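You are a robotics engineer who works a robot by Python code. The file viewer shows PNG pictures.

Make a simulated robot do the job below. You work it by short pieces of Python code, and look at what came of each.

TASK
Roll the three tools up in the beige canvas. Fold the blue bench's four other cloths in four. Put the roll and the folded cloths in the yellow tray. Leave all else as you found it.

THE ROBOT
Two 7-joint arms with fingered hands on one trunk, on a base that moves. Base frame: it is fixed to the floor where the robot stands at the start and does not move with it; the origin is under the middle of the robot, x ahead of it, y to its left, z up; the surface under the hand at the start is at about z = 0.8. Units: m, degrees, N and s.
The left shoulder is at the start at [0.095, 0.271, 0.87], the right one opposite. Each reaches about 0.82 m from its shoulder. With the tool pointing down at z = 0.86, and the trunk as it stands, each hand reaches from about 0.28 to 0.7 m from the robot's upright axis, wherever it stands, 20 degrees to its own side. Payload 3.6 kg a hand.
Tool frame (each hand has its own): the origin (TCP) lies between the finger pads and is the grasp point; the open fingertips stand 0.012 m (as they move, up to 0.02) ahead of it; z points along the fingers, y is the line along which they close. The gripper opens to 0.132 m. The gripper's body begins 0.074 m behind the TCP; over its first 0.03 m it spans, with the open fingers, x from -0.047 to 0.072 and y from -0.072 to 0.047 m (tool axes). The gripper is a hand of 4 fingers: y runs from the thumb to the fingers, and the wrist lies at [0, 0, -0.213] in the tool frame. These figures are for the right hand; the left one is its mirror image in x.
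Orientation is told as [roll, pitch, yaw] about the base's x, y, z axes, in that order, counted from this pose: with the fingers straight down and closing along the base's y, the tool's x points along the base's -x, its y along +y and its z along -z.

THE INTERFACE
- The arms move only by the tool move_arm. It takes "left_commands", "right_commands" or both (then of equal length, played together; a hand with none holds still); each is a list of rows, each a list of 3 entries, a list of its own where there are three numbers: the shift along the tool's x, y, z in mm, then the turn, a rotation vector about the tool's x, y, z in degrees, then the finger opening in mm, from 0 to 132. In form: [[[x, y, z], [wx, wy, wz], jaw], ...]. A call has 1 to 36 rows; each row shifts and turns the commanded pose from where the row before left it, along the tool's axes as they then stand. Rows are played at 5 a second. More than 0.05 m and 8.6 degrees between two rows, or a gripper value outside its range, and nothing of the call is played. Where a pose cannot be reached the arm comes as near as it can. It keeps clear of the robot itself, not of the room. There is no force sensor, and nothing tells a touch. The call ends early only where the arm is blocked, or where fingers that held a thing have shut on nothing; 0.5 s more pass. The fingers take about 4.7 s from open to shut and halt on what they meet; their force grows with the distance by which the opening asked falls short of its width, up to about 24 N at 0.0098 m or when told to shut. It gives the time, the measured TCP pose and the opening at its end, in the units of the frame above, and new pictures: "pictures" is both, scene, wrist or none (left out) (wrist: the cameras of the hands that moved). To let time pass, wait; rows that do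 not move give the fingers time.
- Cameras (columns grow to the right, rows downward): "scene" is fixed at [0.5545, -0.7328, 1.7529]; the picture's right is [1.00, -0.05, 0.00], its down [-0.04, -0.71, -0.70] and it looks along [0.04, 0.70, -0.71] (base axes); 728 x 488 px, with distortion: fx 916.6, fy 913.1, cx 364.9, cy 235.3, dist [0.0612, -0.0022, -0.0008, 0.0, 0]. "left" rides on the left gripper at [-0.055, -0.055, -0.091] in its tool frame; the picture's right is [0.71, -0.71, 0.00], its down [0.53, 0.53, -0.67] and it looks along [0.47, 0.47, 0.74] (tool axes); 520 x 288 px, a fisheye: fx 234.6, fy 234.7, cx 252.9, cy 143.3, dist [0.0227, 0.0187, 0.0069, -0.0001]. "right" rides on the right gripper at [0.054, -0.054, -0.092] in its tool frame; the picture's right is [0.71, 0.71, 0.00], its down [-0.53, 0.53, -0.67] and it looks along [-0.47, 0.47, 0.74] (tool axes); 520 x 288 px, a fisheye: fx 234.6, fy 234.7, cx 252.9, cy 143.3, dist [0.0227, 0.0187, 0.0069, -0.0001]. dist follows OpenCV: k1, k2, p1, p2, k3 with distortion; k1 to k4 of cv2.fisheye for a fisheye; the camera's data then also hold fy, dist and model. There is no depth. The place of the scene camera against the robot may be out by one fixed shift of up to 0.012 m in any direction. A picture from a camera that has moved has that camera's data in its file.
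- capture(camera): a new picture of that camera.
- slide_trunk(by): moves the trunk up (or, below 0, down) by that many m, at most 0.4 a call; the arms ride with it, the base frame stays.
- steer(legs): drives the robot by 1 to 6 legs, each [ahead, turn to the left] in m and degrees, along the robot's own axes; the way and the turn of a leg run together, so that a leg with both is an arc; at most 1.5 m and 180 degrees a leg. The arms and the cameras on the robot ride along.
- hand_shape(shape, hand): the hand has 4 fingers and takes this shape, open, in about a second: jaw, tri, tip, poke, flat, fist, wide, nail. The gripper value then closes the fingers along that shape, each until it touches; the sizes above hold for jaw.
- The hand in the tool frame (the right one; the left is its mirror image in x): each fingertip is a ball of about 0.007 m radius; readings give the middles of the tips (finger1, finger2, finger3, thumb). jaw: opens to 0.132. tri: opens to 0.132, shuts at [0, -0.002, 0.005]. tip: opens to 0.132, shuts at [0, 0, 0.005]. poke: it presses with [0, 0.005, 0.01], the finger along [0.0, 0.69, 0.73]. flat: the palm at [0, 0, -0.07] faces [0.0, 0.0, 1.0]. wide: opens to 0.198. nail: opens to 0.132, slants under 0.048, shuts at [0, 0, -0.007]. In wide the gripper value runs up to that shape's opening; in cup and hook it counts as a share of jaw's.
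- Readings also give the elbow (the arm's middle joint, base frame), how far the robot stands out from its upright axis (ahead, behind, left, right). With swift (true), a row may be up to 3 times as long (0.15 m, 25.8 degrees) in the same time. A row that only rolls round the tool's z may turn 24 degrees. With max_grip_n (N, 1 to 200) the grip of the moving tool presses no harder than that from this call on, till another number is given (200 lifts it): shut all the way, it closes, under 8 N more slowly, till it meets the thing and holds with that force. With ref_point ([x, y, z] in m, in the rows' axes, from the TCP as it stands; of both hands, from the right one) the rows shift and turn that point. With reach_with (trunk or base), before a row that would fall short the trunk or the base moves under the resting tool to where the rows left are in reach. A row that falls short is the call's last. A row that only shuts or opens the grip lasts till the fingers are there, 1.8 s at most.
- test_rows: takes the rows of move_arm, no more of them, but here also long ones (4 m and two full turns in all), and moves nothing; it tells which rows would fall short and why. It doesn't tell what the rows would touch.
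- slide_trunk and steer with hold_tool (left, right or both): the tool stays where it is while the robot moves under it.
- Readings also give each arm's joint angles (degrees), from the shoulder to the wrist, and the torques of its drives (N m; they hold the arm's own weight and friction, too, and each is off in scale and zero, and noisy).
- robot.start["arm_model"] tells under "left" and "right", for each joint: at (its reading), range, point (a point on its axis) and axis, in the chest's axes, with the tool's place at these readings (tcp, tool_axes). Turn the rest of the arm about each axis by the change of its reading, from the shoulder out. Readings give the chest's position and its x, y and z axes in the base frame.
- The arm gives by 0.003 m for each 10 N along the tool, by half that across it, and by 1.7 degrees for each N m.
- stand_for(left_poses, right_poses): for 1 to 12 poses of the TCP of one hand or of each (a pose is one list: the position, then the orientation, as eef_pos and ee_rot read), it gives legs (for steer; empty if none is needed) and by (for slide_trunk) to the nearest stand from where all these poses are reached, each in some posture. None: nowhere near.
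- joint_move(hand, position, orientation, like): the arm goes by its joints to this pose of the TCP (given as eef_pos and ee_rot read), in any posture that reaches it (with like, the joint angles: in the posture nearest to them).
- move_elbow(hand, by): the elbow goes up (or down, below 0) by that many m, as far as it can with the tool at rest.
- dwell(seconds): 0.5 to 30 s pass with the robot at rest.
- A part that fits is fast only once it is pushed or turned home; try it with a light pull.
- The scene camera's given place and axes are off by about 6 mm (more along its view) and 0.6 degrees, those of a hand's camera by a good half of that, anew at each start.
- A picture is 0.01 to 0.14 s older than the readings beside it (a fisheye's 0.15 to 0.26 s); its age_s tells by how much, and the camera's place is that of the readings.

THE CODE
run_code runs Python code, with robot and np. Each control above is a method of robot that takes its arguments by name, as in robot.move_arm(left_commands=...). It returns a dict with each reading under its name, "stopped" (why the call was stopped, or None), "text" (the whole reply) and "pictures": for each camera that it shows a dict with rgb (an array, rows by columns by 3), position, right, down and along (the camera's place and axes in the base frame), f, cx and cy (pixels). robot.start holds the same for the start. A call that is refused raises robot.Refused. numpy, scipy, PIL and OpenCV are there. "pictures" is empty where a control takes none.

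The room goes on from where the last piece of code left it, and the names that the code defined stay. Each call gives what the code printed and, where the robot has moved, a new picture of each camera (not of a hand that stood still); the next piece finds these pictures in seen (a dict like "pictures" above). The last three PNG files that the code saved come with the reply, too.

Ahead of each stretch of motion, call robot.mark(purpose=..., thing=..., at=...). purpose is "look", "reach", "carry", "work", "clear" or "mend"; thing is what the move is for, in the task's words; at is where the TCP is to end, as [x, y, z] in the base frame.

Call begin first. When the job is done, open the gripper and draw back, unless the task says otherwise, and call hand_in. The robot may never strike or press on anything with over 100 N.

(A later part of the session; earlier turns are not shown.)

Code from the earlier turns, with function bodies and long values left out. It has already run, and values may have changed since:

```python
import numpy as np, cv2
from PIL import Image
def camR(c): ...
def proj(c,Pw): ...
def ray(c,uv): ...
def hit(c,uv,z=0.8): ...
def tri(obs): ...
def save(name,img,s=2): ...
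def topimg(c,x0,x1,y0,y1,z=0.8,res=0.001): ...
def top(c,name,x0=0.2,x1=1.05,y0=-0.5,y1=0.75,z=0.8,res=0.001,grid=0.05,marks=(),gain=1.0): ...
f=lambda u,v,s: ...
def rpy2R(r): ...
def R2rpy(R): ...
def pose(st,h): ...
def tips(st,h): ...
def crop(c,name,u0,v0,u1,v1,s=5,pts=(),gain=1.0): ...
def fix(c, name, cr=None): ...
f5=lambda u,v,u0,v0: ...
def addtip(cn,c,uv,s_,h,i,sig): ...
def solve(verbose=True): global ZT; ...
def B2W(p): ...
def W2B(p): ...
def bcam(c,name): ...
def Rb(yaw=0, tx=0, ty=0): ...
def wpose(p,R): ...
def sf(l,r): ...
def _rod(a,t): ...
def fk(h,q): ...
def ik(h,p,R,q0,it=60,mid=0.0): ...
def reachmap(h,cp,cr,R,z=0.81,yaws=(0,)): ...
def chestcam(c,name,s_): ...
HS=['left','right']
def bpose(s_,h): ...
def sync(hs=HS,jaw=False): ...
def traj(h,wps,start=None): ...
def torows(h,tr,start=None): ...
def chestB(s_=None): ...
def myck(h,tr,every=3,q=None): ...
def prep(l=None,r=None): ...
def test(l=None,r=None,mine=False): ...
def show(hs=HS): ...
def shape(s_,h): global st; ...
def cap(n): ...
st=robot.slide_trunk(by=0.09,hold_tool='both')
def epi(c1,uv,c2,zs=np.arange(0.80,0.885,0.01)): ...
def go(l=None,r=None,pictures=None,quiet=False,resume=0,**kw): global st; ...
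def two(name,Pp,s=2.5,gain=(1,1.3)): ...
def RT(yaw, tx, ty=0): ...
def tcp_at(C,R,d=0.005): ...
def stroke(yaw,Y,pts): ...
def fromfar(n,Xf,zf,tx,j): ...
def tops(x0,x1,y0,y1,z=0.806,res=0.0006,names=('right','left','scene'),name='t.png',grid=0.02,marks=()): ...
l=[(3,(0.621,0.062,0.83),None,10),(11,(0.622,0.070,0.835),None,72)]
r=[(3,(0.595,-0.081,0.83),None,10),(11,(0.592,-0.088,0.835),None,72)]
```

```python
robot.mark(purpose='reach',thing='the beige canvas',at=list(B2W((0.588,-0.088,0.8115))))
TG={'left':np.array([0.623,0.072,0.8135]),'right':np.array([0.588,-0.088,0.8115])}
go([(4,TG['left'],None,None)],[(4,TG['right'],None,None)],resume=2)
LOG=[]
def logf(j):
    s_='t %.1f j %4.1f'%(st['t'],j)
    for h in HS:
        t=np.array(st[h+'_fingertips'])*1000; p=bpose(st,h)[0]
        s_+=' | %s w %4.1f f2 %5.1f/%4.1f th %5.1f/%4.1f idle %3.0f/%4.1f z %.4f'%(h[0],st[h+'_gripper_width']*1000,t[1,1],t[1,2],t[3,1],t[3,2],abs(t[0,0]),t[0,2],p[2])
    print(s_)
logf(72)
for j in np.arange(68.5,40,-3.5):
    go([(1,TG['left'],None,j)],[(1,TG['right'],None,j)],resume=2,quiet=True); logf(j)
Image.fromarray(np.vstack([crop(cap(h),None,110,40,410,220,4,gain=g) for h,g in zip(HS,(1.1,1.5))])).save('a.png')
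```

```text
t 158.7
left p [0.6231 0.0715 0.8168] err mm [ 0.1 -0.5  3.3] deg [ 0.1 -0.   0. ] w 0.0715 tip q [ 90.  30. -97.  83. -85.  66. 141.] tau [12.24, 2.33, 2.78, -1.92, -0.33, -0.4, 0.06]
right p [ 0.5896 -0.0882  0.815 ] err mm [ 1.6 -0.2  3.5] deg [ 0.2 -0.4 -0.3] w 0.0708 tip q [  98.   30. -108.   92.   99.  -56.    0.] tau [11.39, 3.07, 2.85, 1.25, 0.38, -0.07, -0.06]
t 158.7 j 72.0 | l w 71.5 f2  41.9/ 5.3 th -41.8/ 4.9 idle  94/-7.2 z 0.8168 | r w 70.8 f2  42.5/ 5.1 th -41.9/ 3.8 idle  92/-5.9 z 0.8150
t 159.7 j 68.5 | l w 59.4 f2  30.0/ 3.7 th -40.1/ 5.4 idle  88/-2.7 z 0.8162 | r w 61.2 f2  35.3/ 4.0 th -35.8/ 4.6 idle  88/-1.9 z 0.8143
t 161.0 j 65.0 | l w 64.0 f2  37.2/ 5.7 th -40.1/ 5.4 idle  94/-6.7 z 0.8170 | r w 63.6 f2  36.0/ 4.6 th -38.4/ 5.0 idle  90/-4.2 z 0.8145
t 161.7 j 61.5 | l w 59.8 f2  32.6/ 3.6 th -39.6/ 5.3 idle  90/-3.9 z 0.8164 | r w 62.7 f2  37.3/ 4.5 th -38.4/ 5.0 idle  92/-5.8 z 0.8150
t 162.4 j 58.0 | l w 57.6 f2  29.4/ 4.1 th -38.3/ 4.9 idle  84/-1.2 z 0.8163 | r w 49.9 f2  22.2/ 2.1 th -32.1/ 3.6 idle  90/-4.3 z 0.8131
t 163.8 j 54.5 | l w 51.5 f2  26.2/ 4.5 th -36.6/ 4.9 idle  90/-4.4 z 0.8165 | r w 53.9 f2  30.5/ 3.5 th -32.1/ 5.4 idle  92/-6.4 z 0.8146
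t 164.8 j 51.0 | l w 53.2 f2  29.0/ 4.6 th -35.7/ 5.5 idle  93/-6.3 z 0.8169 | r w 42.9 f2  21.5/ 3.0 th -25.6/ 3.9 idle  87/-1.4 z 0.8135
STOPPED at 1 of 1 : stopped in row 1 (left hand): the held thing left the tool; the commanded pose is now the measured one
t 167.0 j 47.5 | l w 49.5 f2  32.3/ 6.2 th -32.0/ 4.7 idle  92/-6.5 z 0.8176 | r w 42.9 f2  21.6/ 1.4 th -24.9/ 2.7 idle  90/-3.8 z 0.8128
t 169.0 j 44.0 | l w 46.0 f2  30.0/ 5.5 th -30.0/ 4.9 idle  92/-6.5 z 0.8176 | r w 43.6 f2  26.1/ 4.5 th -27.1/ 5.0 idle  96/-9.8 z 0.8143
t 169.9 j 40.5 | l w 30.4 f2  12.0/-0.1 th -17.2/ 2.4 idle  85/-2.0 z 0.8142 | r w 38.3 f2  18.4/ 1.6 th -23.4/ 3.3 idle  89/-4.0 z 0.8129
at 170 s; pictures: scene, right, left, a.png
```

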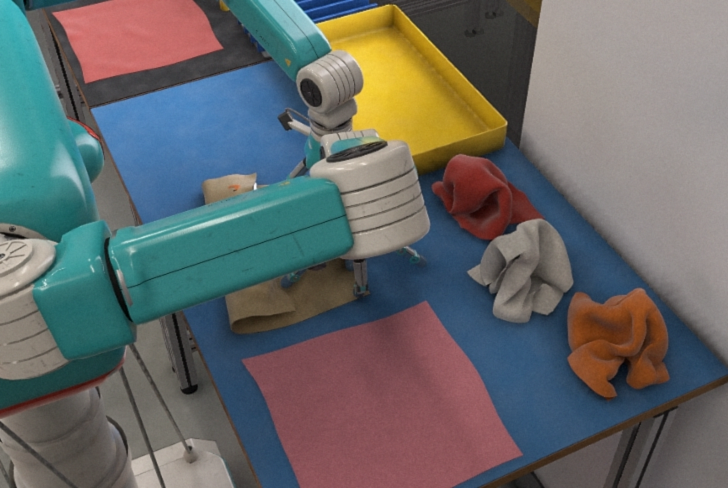

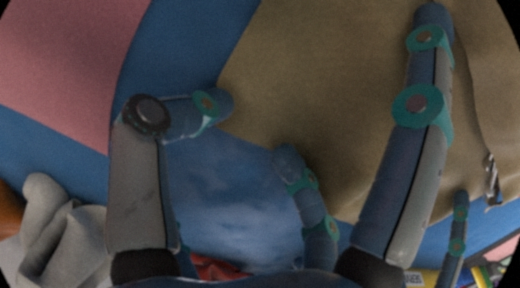

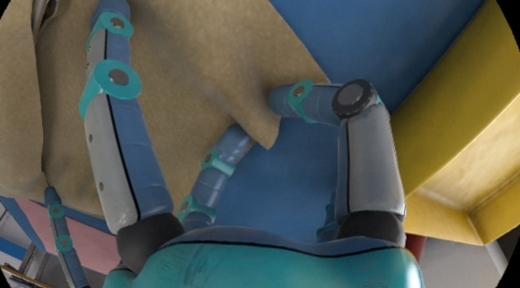

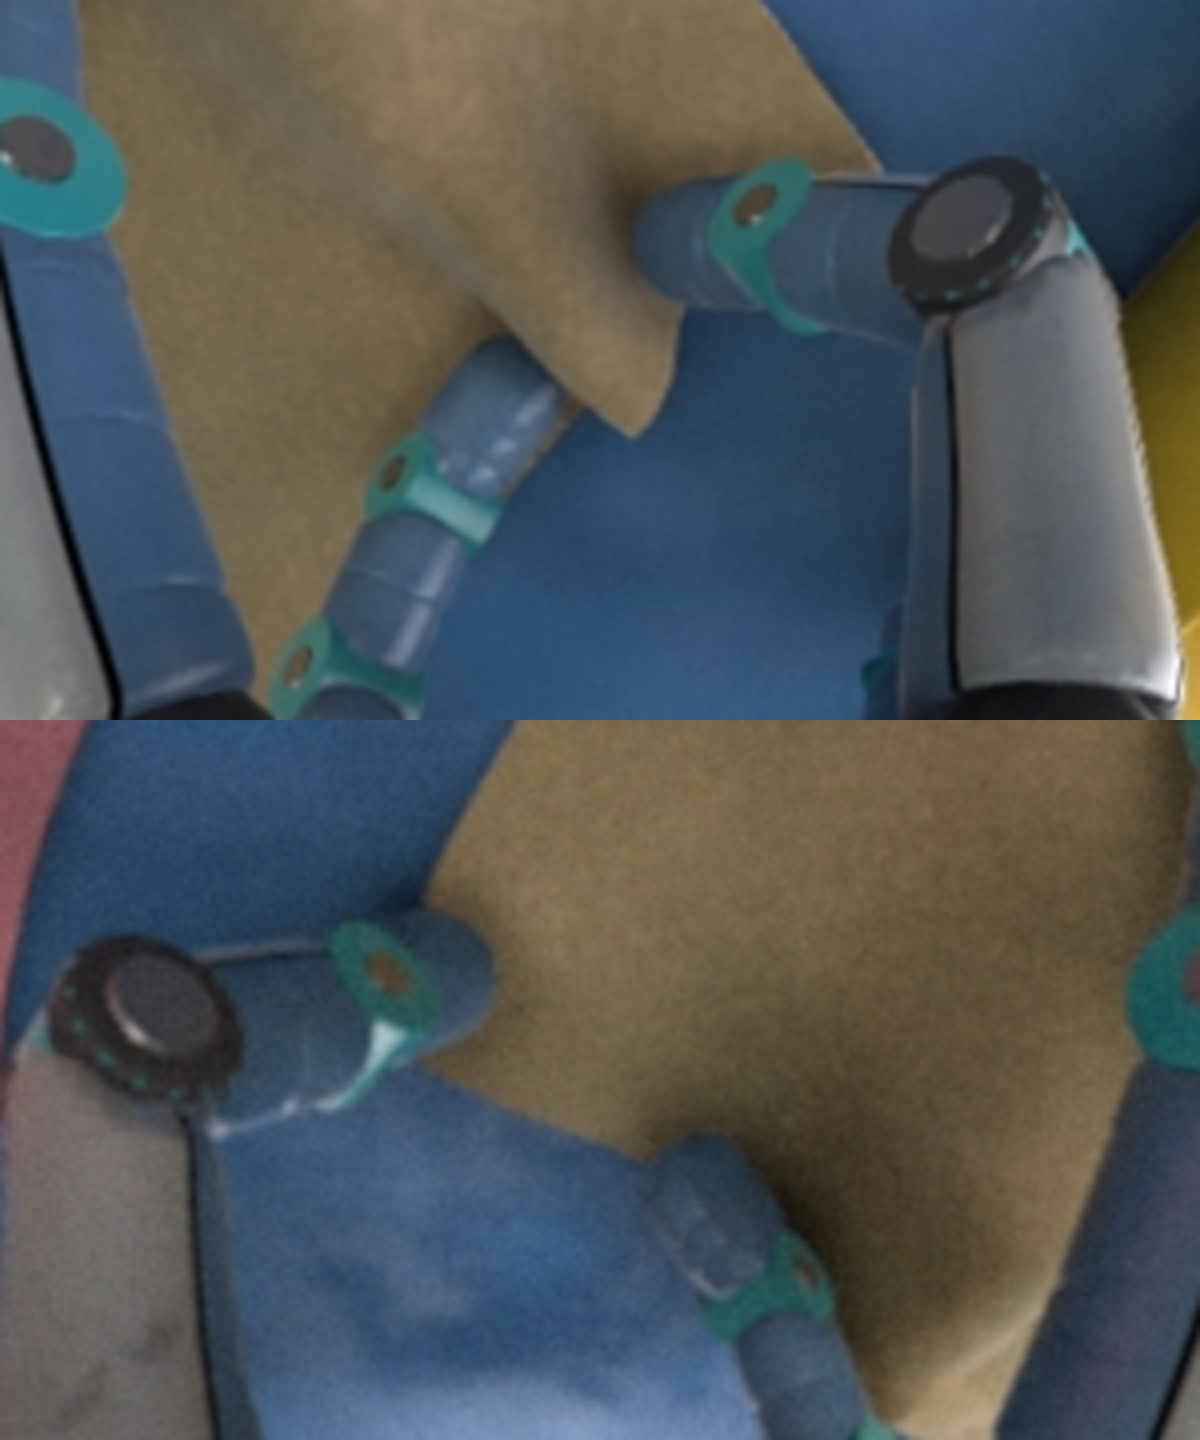

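```python
l=[(2,TG['left'],None,28),(2,None,None,14),(2,None,None,0),(4,None,None,0)]
r=[(3,(0.588,-0.086,0.832),None,52),(7,(0.590,-0.075,0.85),None,84)]
go(l,r,resume=3); logf(0)
tops(0.48,0.74,-0.19,0.2,z=0.803,res=0.0005,names=('right','left'),marks=[W2B(p) for h in HS for p in tips(st,h)])
two('a.png',{h:cap(h) for h in HS})
```

```text
t 173.3
left p [0.6239 0.0744 0.8147] err mm [0.9 2.4 1.2] deg [ 0.2 -0.1  0. ] w 0.0143 tip q [ 90.  30. -97.  83. -86.  66. 141.] tau [12.98, 1.72, 4.11, -0.89, 0.12, -0.67, 0.03]
right p [ 0.59   -0.0746  0.8472] err mm [ 0.   0.4 -2.8] deg [-0.  -0.1  0.2] w 0.0829 tip q [ 101.   31. -105.   93.  102.  -60.   -1.] tau [15.0, 4.96, 4.66, -0.69, -0.07, 0.02, -0.13]
t 173.3 j  0.0 | l w 14.3 f2   4.2/ 0.4 th  -8.9/ 1.9 idle  76/ 3.5 z 0.8147 | r w 82.9 f2  48.0/ 5.5 th -48.1/ 4.7 idle  96/-8.4 z 0.8472
at 173 s; pictures: scene, right, left, t.png, a.png
```

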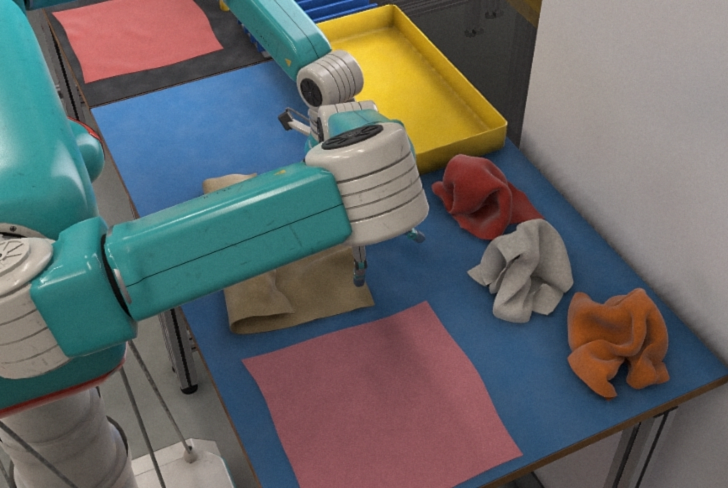

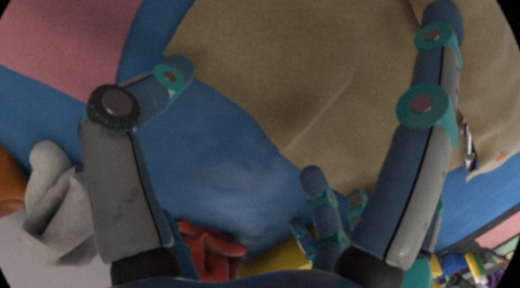

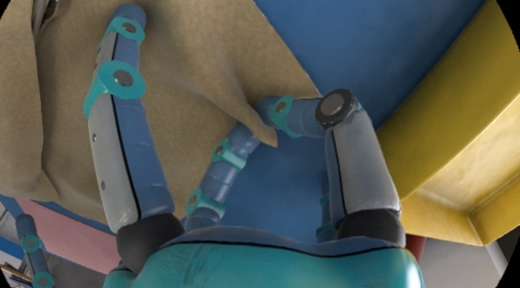

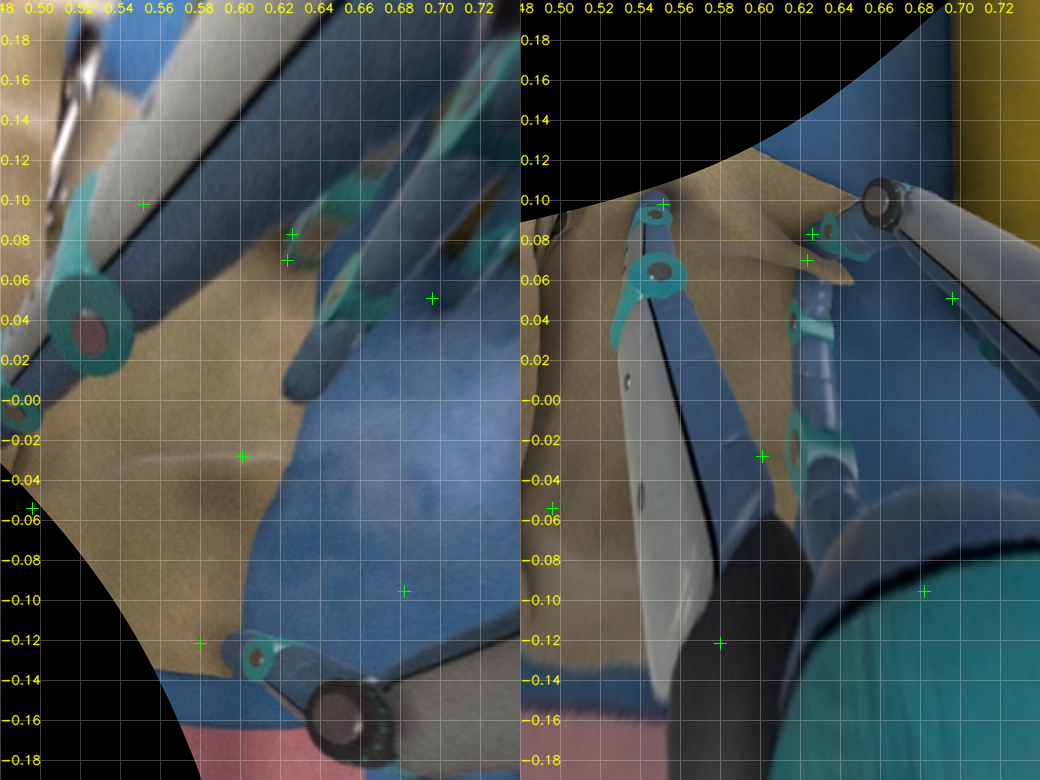

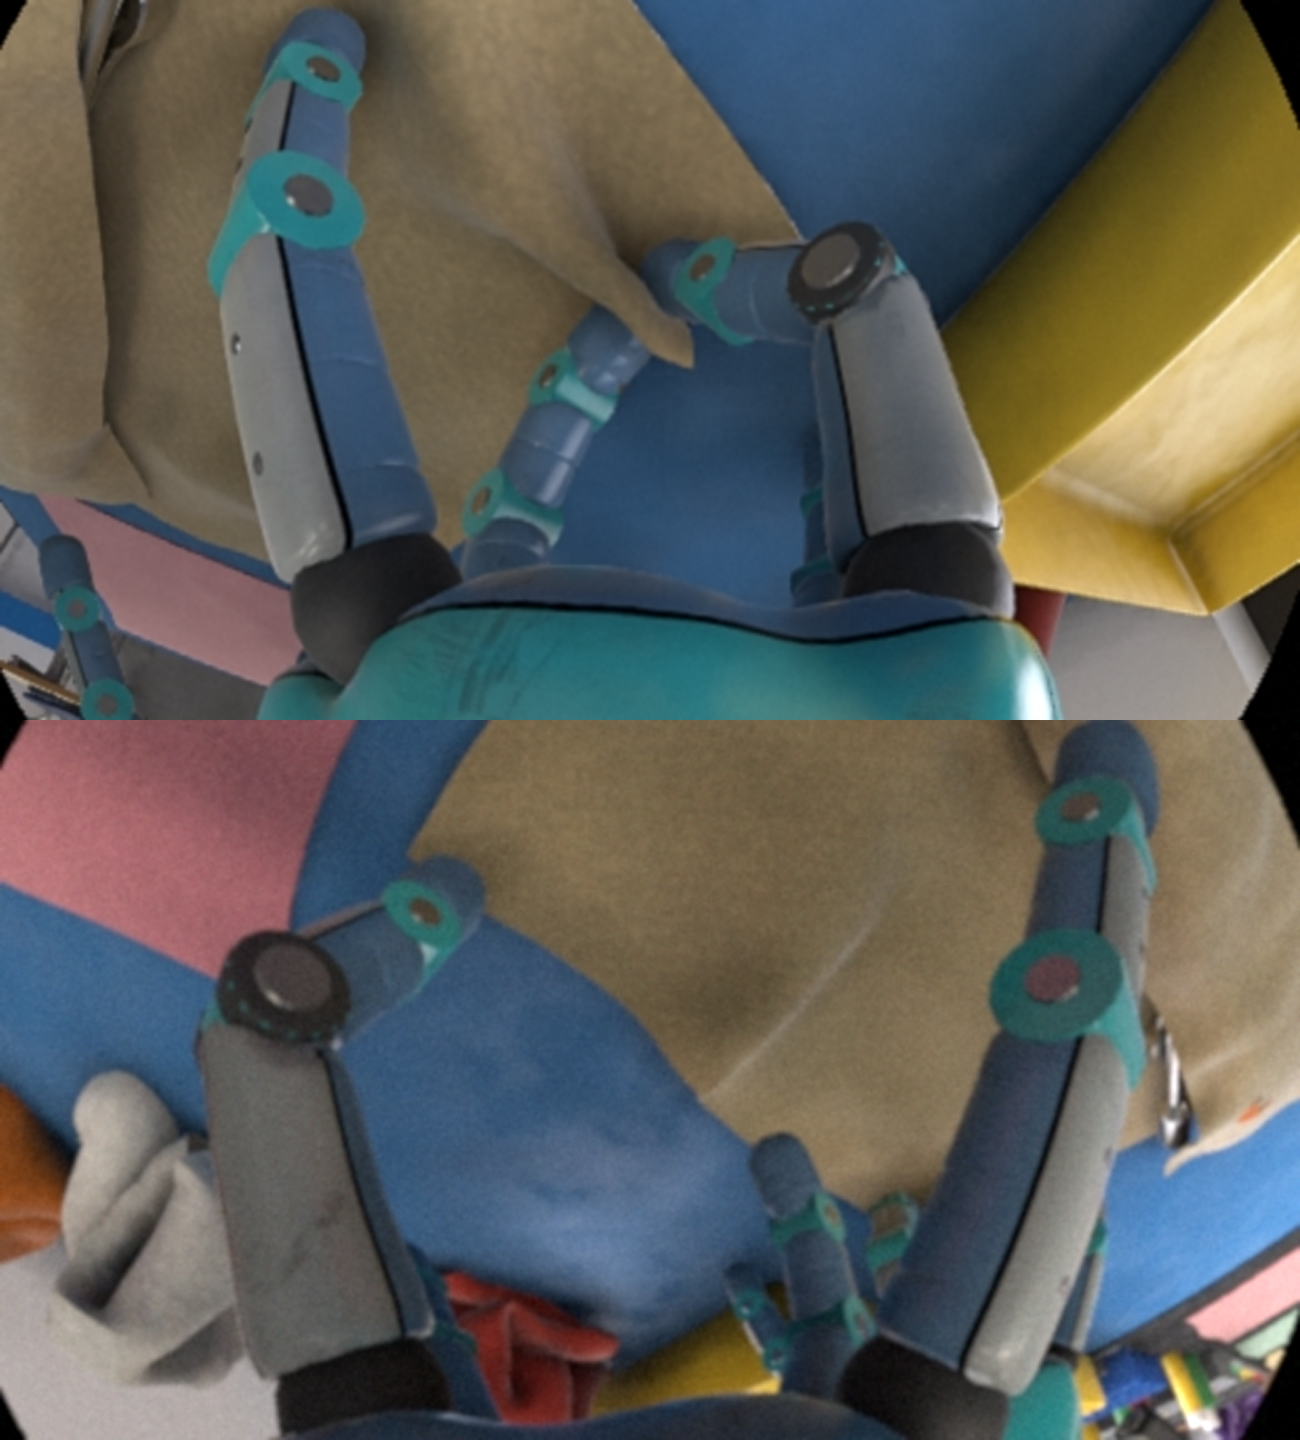

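```python
TG['right']=np.array([0.588,-0.069,0.8115])
go(None,[(5,TG['right'],Rb(-12),86)],resume=2); logf(86)
for j in (72,58,44):
    go(None,[(4,TG['right'],None,j)],resume=4,quiet=True); logf(j)
crop(cap('right'),'a.png',110,40,410,220,4,gain=1.5)
```

```text
t 174.7
right p [ 0.589  -0.0684  0.8141] err mm [1.  0.6 2.6] deg [ 0.1 -0.3 -0.2] w 0.0834 tip q [  98.   27. -108.   90.  100.  -57.   -0.] tau [11.5, 3.32, 2.33, 0.66, -0.29, 0.26, -0.22]
t 174.7 j 86.0 | l w 14.3 f2   4.2/ 0.4 th  -8.9/ 1.9 idle  76/ 3.5 z 0.8145 | r w 83.4 f2  48.0/ 5.5 th -50.2/ 4.4 idle  96/-8.4 z 0.8141
t 177.4 j 72.0 | l w 14.3 f2   4.2/ 0.4 th  -8.9/ 1.9 idle  76/ 3.5 z 0.8145 | r w 70.4 f2  41.7/ 3.8 th -41.3/ 4.7 idle  90/-4.1 z 0.8143
t 179.9 j 58.0 | l w 14.3 f2   4.2/ 0.4 th  -8.9/ 1.9 idle  76/ 3.5 z 0.8145 | r w 58.3 f2  35.7/ 5.2 th -34.9/ 5.2 idle  90/-5.3 z 0.8147
t 181.4 j 44.0 | l w 14.3 f2   4.2/ 0.4 th  -8.9/ 1.9 idle  76/ 3.5 z 0.8145 | r w 39.2 f2  25.0/ 3.9 th -24.6/ 5.2 idle  95/-8.3 z 0.8141
at 181 s; pictures: scene, right, a.png
```

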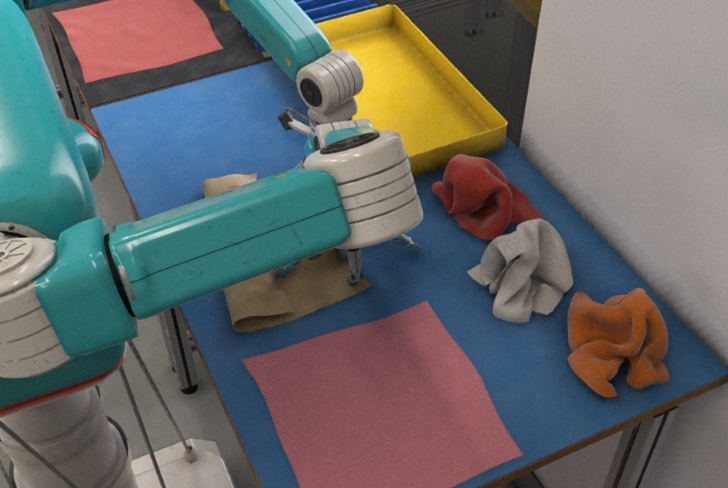

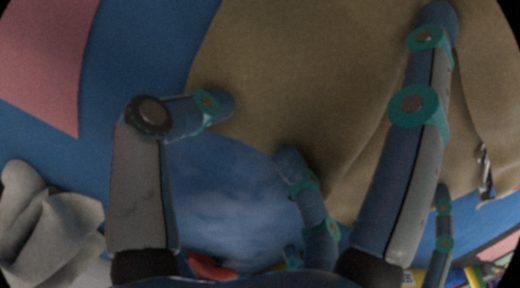

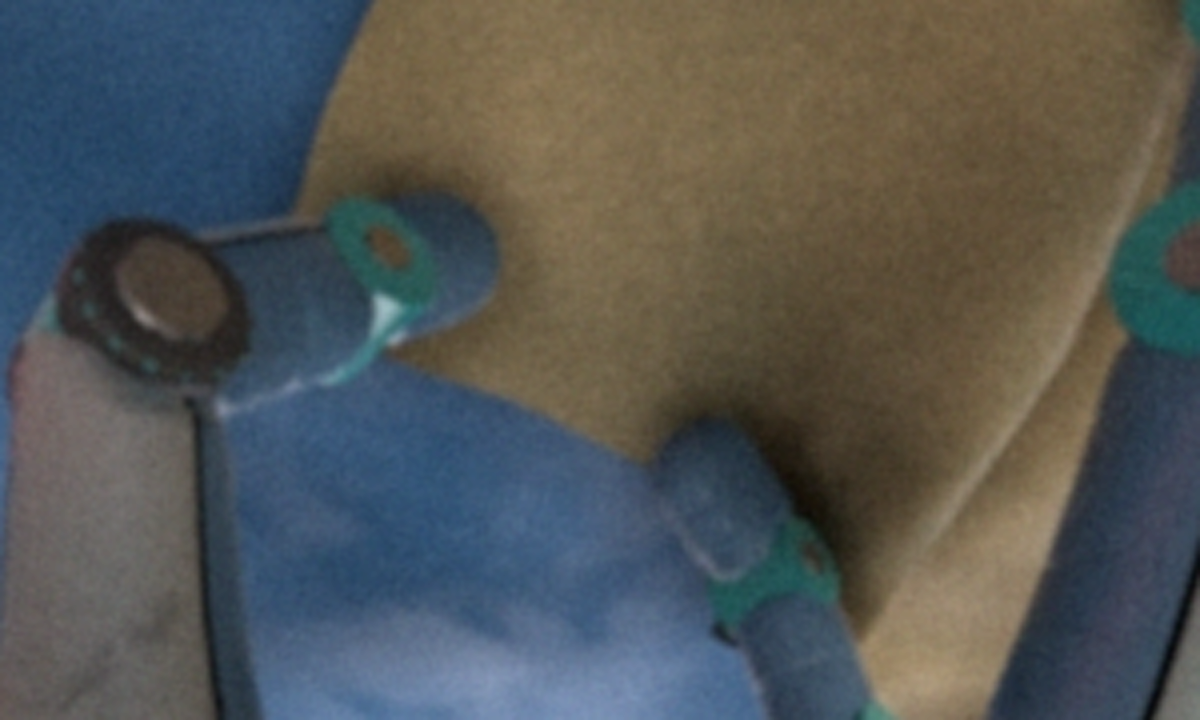

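```python
robot.mark(purpose='mend',thing='the beige canvas',at=list(B2W((0.588,-0.066,0.8135))))
TG['right']=np.array([0.588,-0.066,0.8135])
go(None,[(2,(0.588,-0.069,0.83),None,52),(6,(0.588,-0.066,0.835),Rb(-12,0,-1.2),86),(4,TG['right'],None,86)],resume=2); logf(86)
for j in (76,66,56,46):
    go(None,[(3,TG['right'],None,j)],resume=4,quiet=True,max_grip_n=4); logf(j)
crop(cap('right'),'a.png',110,40,410,220,4,gain=1.5)
```

```text
t 184.1
right p [ 0.5883 -0.0642  0.8159] err mm [0.3 1.8 2.4] deg [ 0.7 -0.4  0.3] w 0.0825 tip q [  98.   26. -107.   89.  100.  -58.   -0.] tau [11.13, 4.38, 2.03, -0.22, -0.33, -0.22, 0.0]
t 184.1 j 86.0 | l w 14.3 f2   4.2/ 0.4 th  -8.9/ 1.9 idle  76/ 3.5 z 0.8145 | r w 82.5 f2  49.0/ 4.8 th -50.2/ 5.3 idle  96/-8.6 z 0.8159
t 185.2 j 76.0 | l w 14.3 f2   4.2/ 0.4 th  -8.9/ 1.9 idle  76/ 3.5 z 0.8145 | r w 73.0 f2  46.4/ 4.6 th -41.0/ 5.3 idle  88/-3.1 z 0.8154
t 186.4 j 66.0 | l w 14.3 f2   4.2/ 0.4 th  -8.9/ 1.9 idle  76/ 3.5 z 0.8145 | r w 67.8 f2  44.4/ 3.7 th -34.3/ 4.6 idle  86/-2.5 z 0.8155
t 187.3 j 56.0 | l w 14.3 f2   4.2/ 0.4 th  -8.9/ 1.9 idle  76/ 3.5 z 0.8145 | r w 63.6 f2  42.8/ 5.8 th -32.4/ 3.8 idle  83/ 0.0 z 0.8156
t 188.2 j 46.0 | l w 14.3 f2   4.2/ 0.4 th  -8.9/ 1.9 idle  76/ 3.5 z 0.8145 | r w 60.1 f2  41.4/ 3.8 th -30.1/ 4.1 idle  83/ 0.0 z 0.8153
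at 188 s; pictures: scene, right, a.png
```

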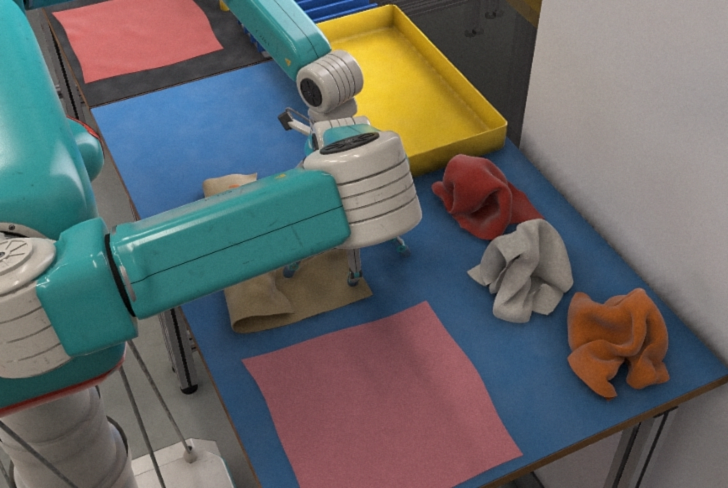

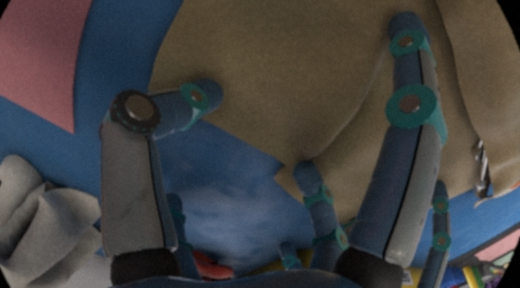

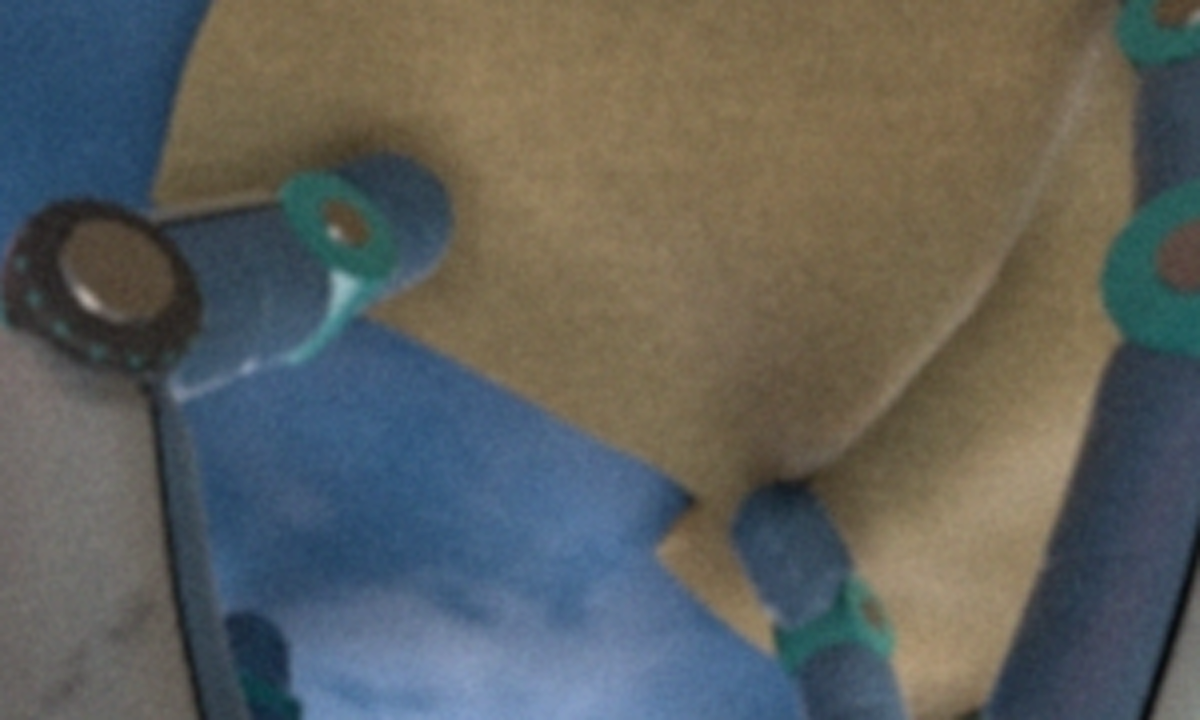

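```python
for j in (40,30,20):
    go(None,[(4,TG['right'],None,j)],resume=4,quiet=True,max_grip_n=8); logf(j)
crop(cap('right'),'a.png',110,40,410,220,4,gain=1.5)
```

```text
t 190.0 j 40.0 | l w 14.3 f2   4.2/ 0.4 th  -8.9/ 1.9 idle  76/ 3.5 z 0.8145 | r w 38.7 f2  19.6/ 3.2 th -22.5/ 3.7 idle  92/-5.4 z 0.8131
t 191.4 j 30.0 | l w 14.3 f2   4.2/ 0.4 th  -8.9/ 1.9 idle  76/ 3.5 z 0.8145 | r w 28.2 f2  11.1/ 1.5 th -16.8/ 2.2 idle  84/ 0.7 z 0.8117
t 192.9 j 20.0 | l w 14.3 f2   4.2/ 0.4 th  -8.9/ 1.9 idle  76/ 3.5 z 0.8145 | r w 20.2 f2   5.9/ 0.0 th -12.2/ 2.1 idle  87/-2.4 z 0.8115
at 193 s; pictures: scene, right, a.png
```

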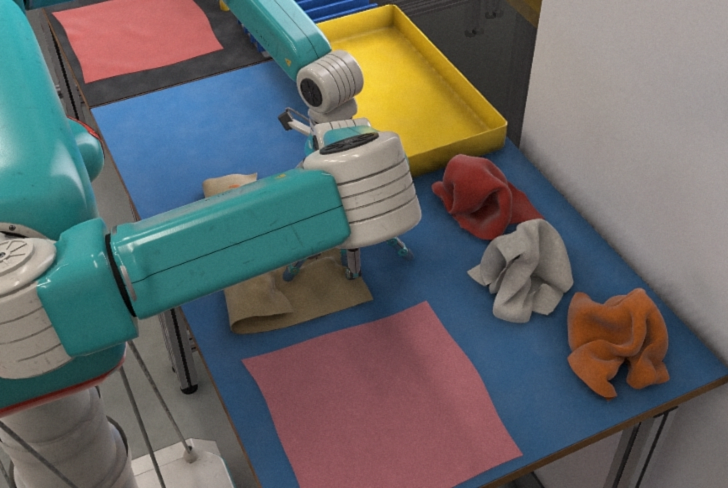

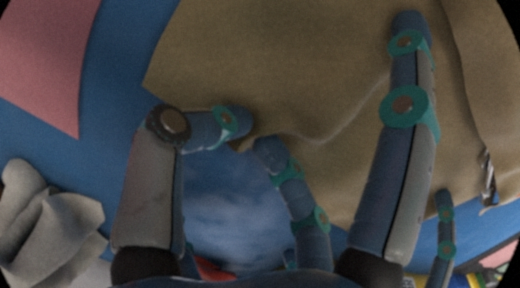

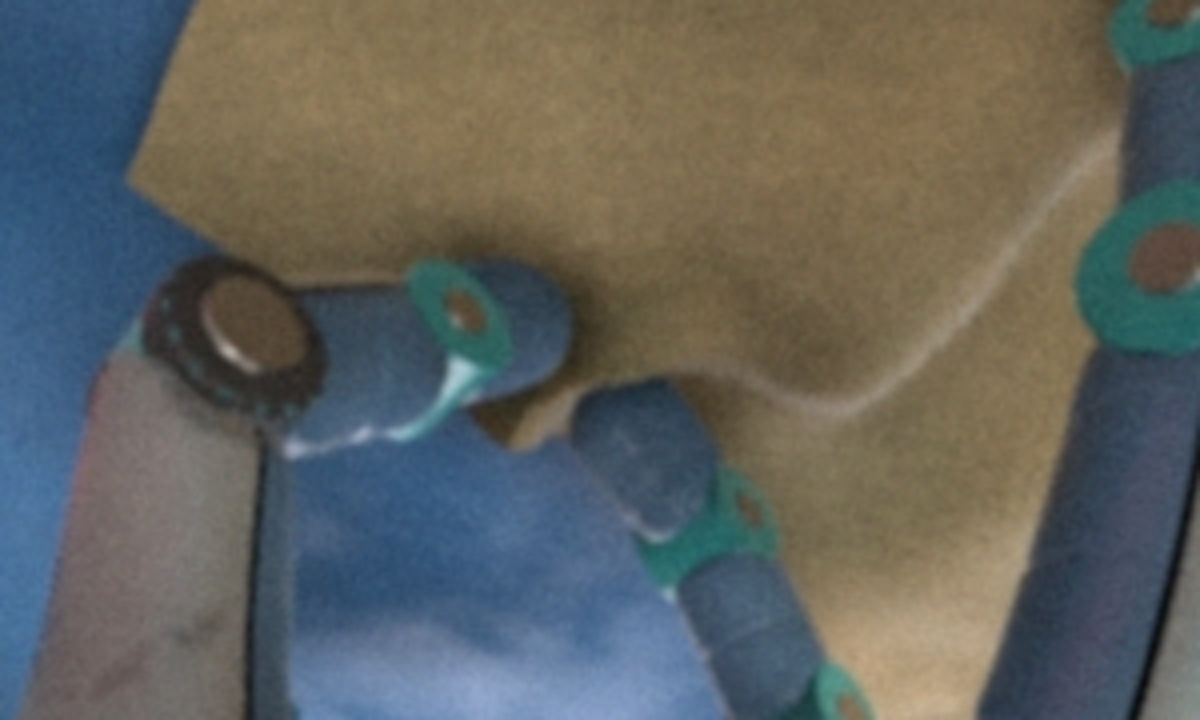

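```python
robot.mark(purpose='work',thing='the beige canvas',at=list(B2W((0.572,-0.064,0.862))))
go(None,[(2,(0.588,-0.066,0.8105),None,0),(2,None,None,0)],resume=2,max_grip_n=24); logf(0)
l=[(4,(0.618,0.074,0.838),None,0),(4,(0.600,0.080,0.868),None,0)]
r=[(4,(0.584,-0.065,0.835),None,0),(4,(0.566,-0.062,0.864),Rb(-12),0)]
go(l,r); logf(0)
```

```text
t 194.5
right p [ 0.5883 -0.0662  0.8112] err mm [ 0.3 -0.2  0.7] deg [-0.1 -0.1  0.2] w 0.0156 tip q [  98.   26. -107.   89.  100.  -58.   -0.] tau [12.24, 3.7, 3.76, -0.12, 0.03, 0.41, -0.12]
t 194.5 j  0.0 | l w 14.3 f2   4.2/ 0.4 th  -8.9/ 1.9 idle  76/ 3.5 z 0.8145 | r w 15.6 f2   4.2/-0.3 th  -7.9/ 0.4 idle  80/ 2.1 z 0.8112
t 196.6
left p [0.6    0.0812 0.8661] err mm [ 0.   1.2 -1.9] deg [-0.1  0.   0. ] w 0.0141 tip q [ 94.  36. -95.  94. -84.  69. 146.] tau [15.42, 4.58, 4.82, -2.06, -0.21, 0.51, 0.03]
right p [ 0.5665 -0.0621  0.8618] err mm [ 0.5 -0.1 -2.2] deg [-0.1  0.   0.2] w 0.0141 tip q [ 103.   30. -105.   97.  102.  -60.    3.] tau [14.11, 5.26, 3.89, -0.77, 0.07, -0.57, -0.18]
t 196.6 j  0.0 | l w 14.1 f2   4.2/ 0.4 th  -8.9/ 1.9 idle  75/ 3.5 z 0.8661 | r w 14.1 f2   4.9/ 1.1 th  -7.8/ 1.4 idle  75/ 4.1 z 0.8618
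at 197 s; pictures: scene, right, left
```

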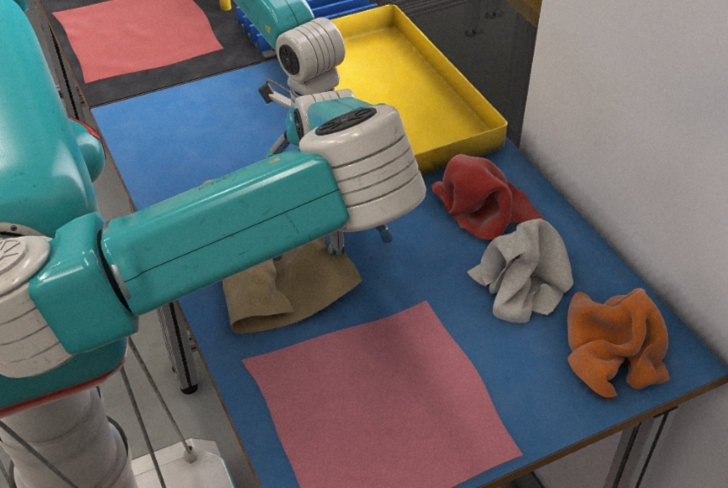

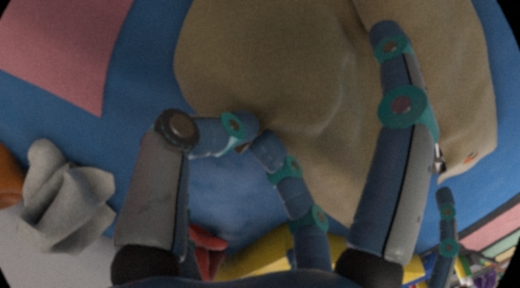

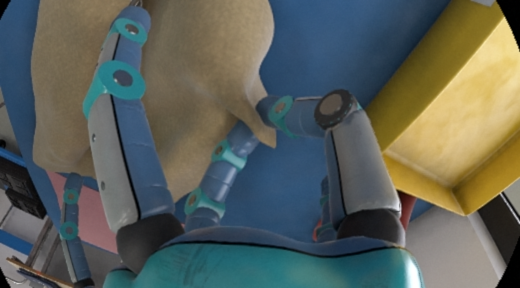

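```python
robot.mark(purpose='work',thing='the beige canvas',at=list(B2W((0.405,-0.03,0.853))))
l=[(4,(0.562,0.085,0.902),Rb(159),0),(4,(0.510,0.094,0.914),Rb(154),0),(5,(0.452,0.105,0.895),Rb(148,2),0),(5,(0.424,0.111,0.856),Rb(144,6),0)]
r=[(4,(0.530,-0.053,0.902),Rb(-12),0),(4,(0.482,-0.044,0.913),Rb(-12),0),(5,(0.428,-0.034,0.892),Rb(-12,2),0),(5,(0.402,-0.028,0.856),Rb(-12,6),0)]
test(l,r)
go(l,r); logf(0)
two('a.png',{h:cap(h) for h in HS}); crop(cap('scene'),'b.png',150,140,400,350,6)
```

```text
left rows 18 max step 14.9 mm 1.3 deg
right rows 18 max step 15.5 mm 0.9 deg
every row is in reach
left fingertips at the last pose, as now bent (base frame): [[0.279, 0.281, 0.842], [0.35, 0.259, 0.853], [0.425, 0.245, 0.855], [0.354, 0.272, 0.851]]
right fingertips at the last pose, as now bent (base frame): [[0.31, 0.112, 0.841], [0.383, 0.129, 0.852], [0.457, 0.137, 0.857], [0.385, 0.117, 0.851]]
t 201.0
left p [0.4249 0.1119 0.8531] err mm [ 0.9  0.9 -2.9] deg [-0.   0.2  0.1] w 0.0141 tip q [  95.   42. -101.  137. -108.   68.  172.] tau [11.45, 2.87, 3.86, 0.36, -0.08, 0.11, 0.12]
right p [ 0.403  -0.0283  0.8524] err mm [ 1.  -0.3 -3.6] deg [ 0.1 -0.2  0.2] w 0.0139 tip q [ 113.   18. -106.  125.   82.  -54.   52.] tau [12.23, 4.9, 4.14, 0.41, 0.11, -0.13, -0.16]
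t 201.0 j  0.0 | l w 14.1 f2   4.2/ 0.4 th  -8.9/ 1.9 idle  75/ 3.5 z 0.8531 | r w 13.9 f2   3.9/ 1.4 th  -7.8/ 1.4 idle  75/ 4.1 z 0.8524
at 201 s; pictures: scene, right, left, a.png, b.png
```

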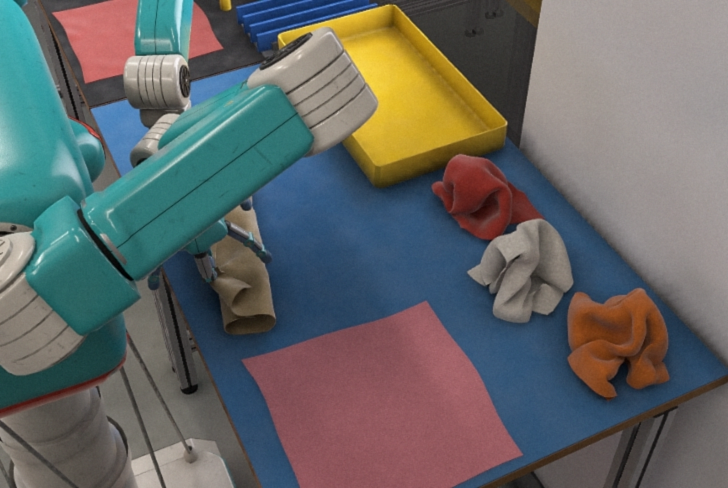

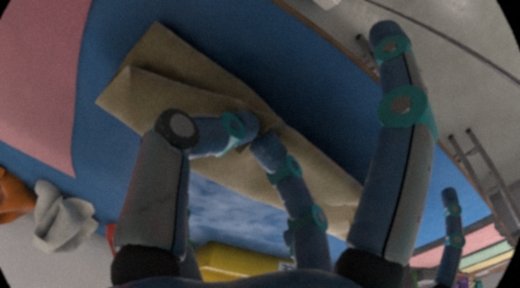

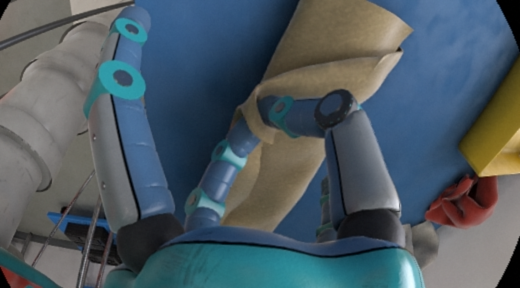

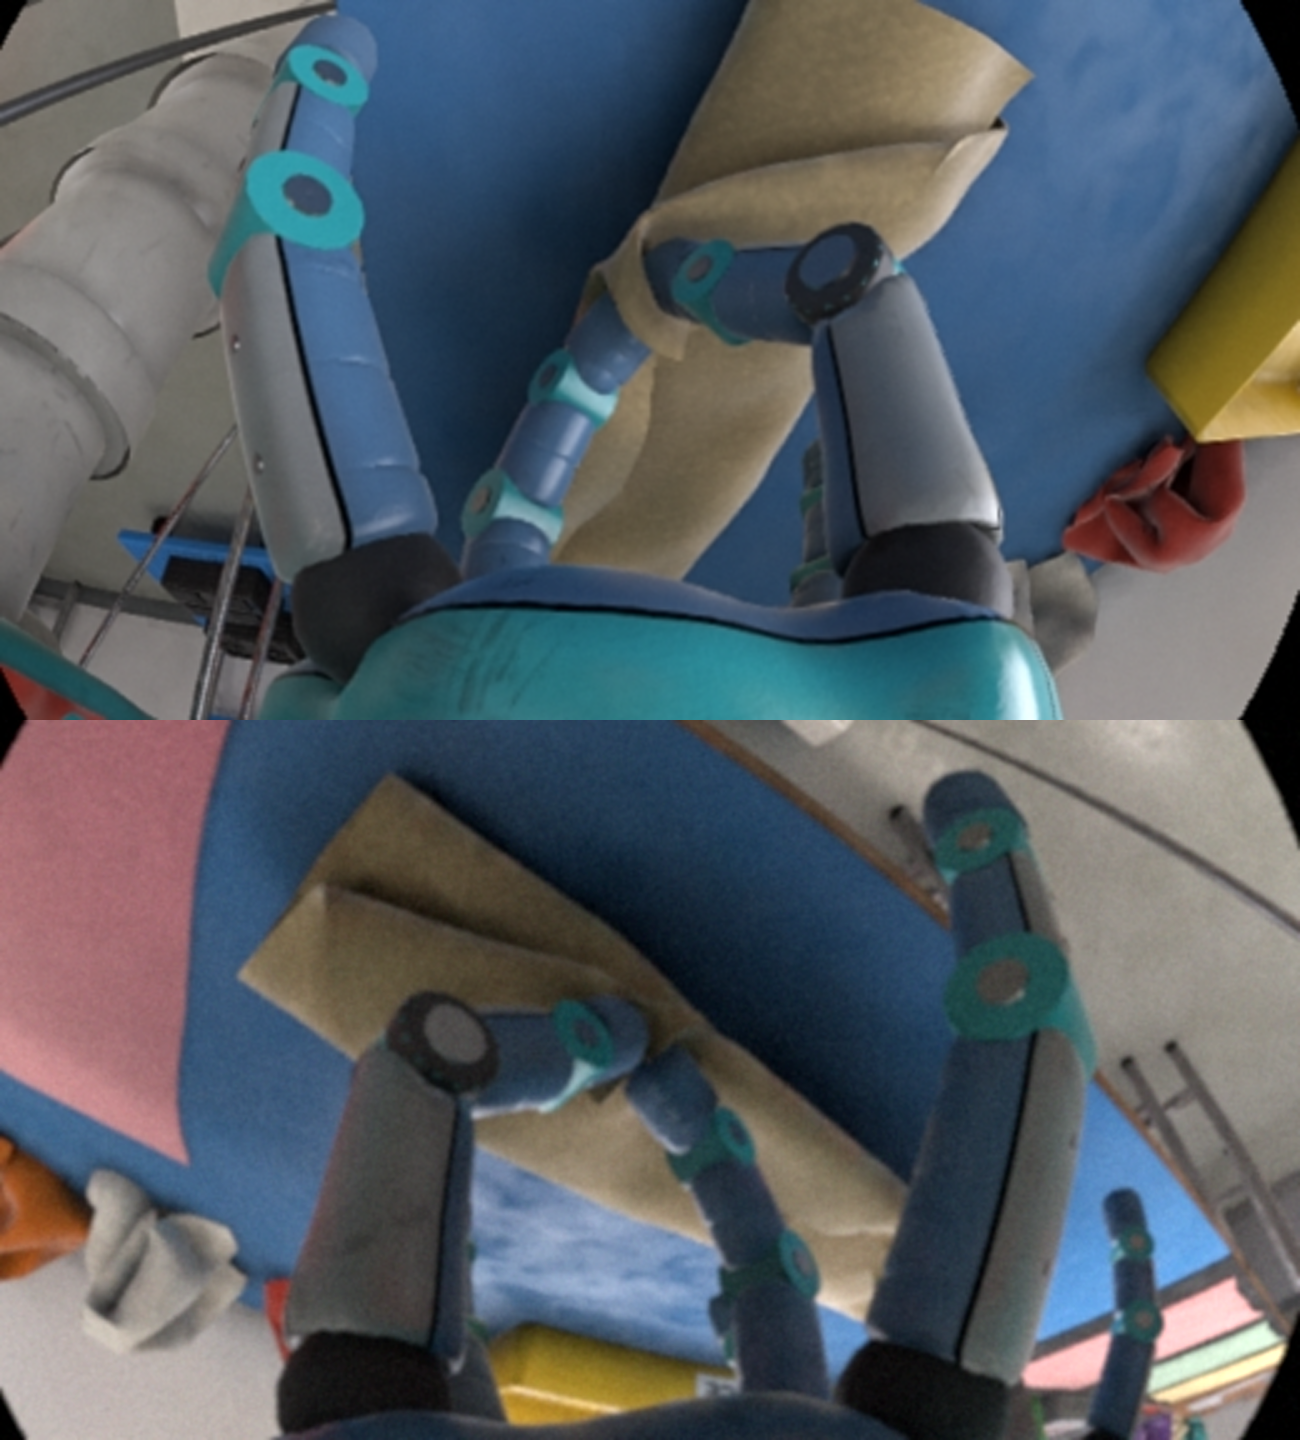

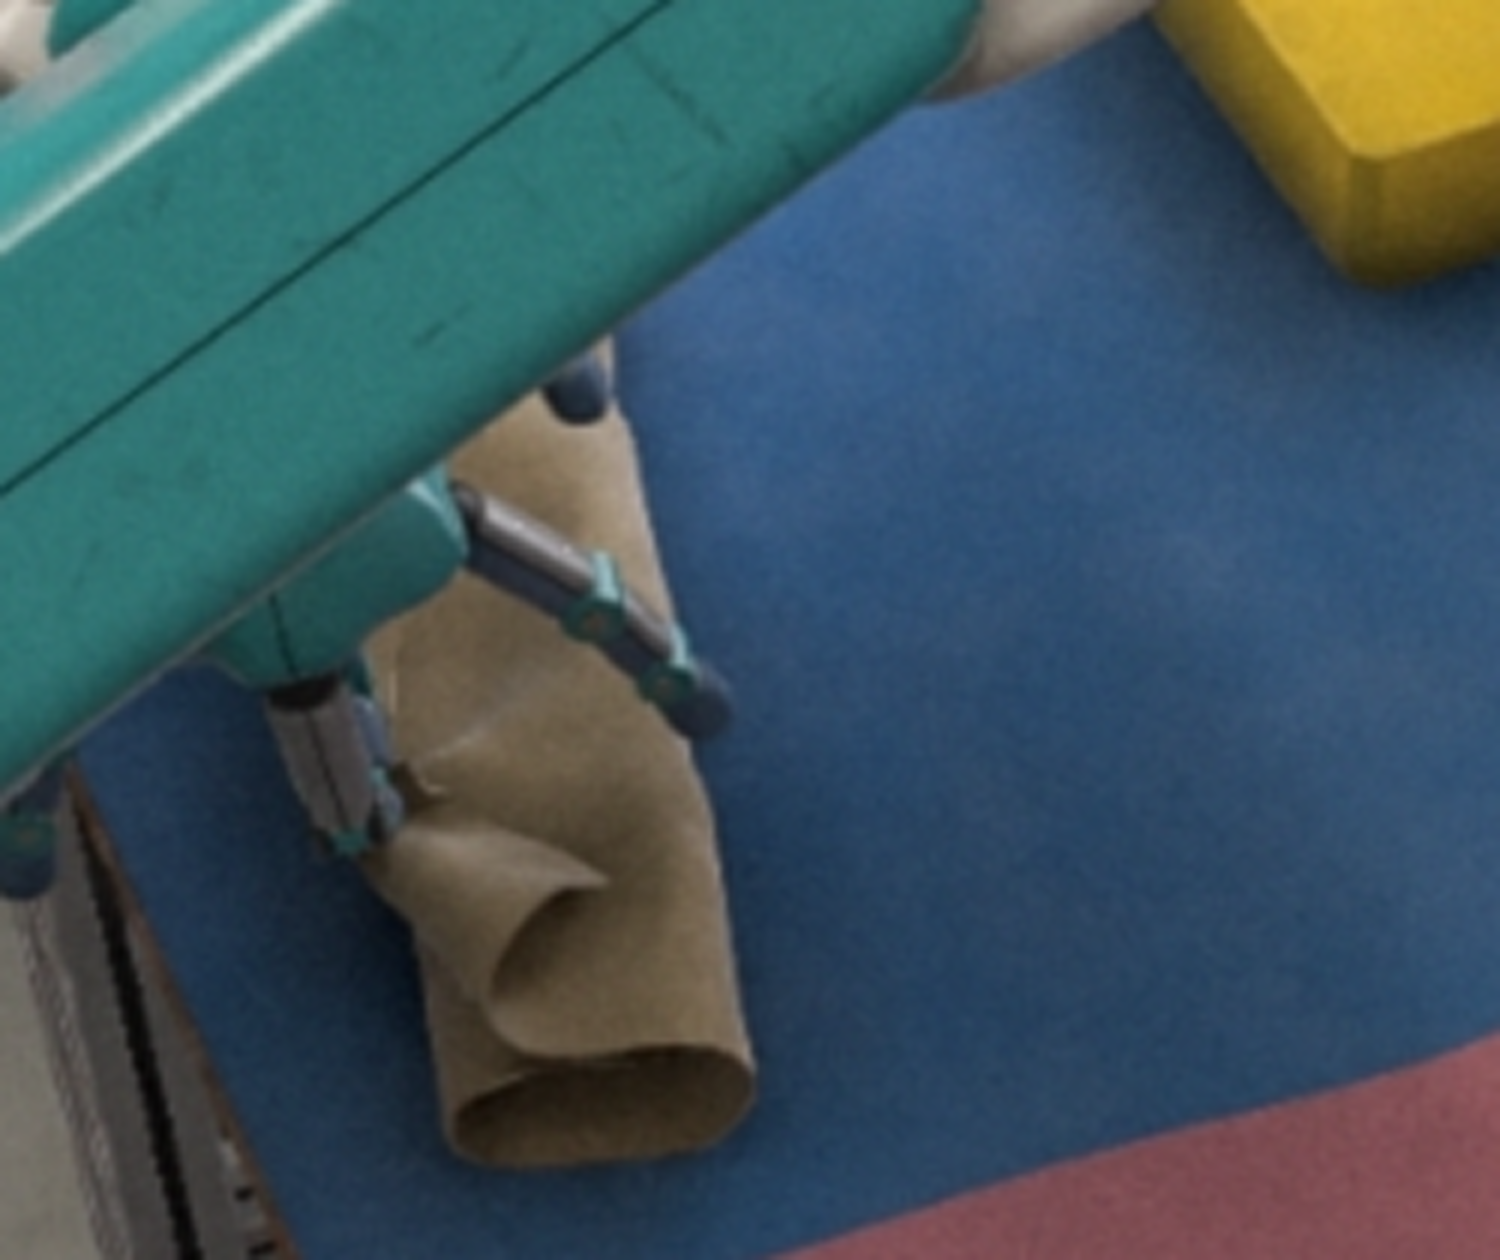

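```python
l=[(5,(0.408,0.114,0.848),Rb(134,7),0)]
r=[(5,(0.386,-0.026,0.847),Rb(-12,8),0)]
test(l,r); go(l,r)
robot.mark(purpose='clear',thing='the beige canvas',at=list(B2W((0.39,-0.04,0.90))))
l=[(1,None,None,16),(3,(0.405,0.120,0.850),None,32),(5,(0.408,0.126,0.885),Rb(134,2),50)]
r=[(1,None,None,16),(3,(0.382,-0.031,0.849),None,32),(5,(0.385,-0.036,0.885),Rb(-12,2),50)]
go(l,r,resume=2)
two('a.png',{h:cap(h) for h in HS}); crop(cap('scene'),'b.png',150,140,400,350,6)
```

```text
left rows 5 max step 4.6 mm 2.3 deg
right rows 5 max step 4.7 mm 0.5 deg
every row is in reach
left fingertips at the last pose, as now bent (base frame): [[0.268, 0.291, 0.834], [0.334, 0.256, 0.844], [0.405, 0.229, 0.847], [0.339, 0.268, 0.844]]
right fingertips at the last pose, as now bent (base frame): [[0.295, 0.108, 0.83], [0.367, 0.124, 0.843], [0.442, 0.133, 0.851], [0.37, 0.112, 0.842]]
t 202.5
left p [0.4082 0.1154 0.8452] err mm [ 0.2  1.4 -2.8] deg [-0.1  0.1  0.1] w 0.0141 tip q [  95.   40. -103.  140. -113.   69.  168.] tau [11.48, 3.06, 3.85, 0.03, 0.09, 0.17, 0.01]
right p [ 0.3864 -0.0262  0.8435] err mm [ 0.4 -0.2 -3.5] deg [-0.   0.1  0.2] w 0.0139 tip q [ 114.   14. -107.  127.   78.  -55.   59.] tau [11.11, 5.09, 3.38, 0.93, 0.06, -0.22, -0.12]
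t 205.0
left p [0.4091 0.1274 0.8825] err mm [ 1.1  1.4 -2.5] deg [ 0.1 -0.1  0.1] w 0.0493 tip q [ 100.   47. -100.  141.  -99.   66.  158.] tau [11.51, 2.56, 3.93, -0.36, -0.1, 0.06, 0.11]
right p [ 0.385  -0.0362  0.8825] err mm [-0.  -0.2 -2.5] deg [ 0.2 -0.2  0.2] w 0.0504 tip q [ 116.   22. -103.  129.   90.  -54.   48.] tau [11.02, 5.81, 4.1, 0.4, 0.02, 0.07, -0.14]
at 205 s; pictures: scene, right, left, a.png, b.png
```

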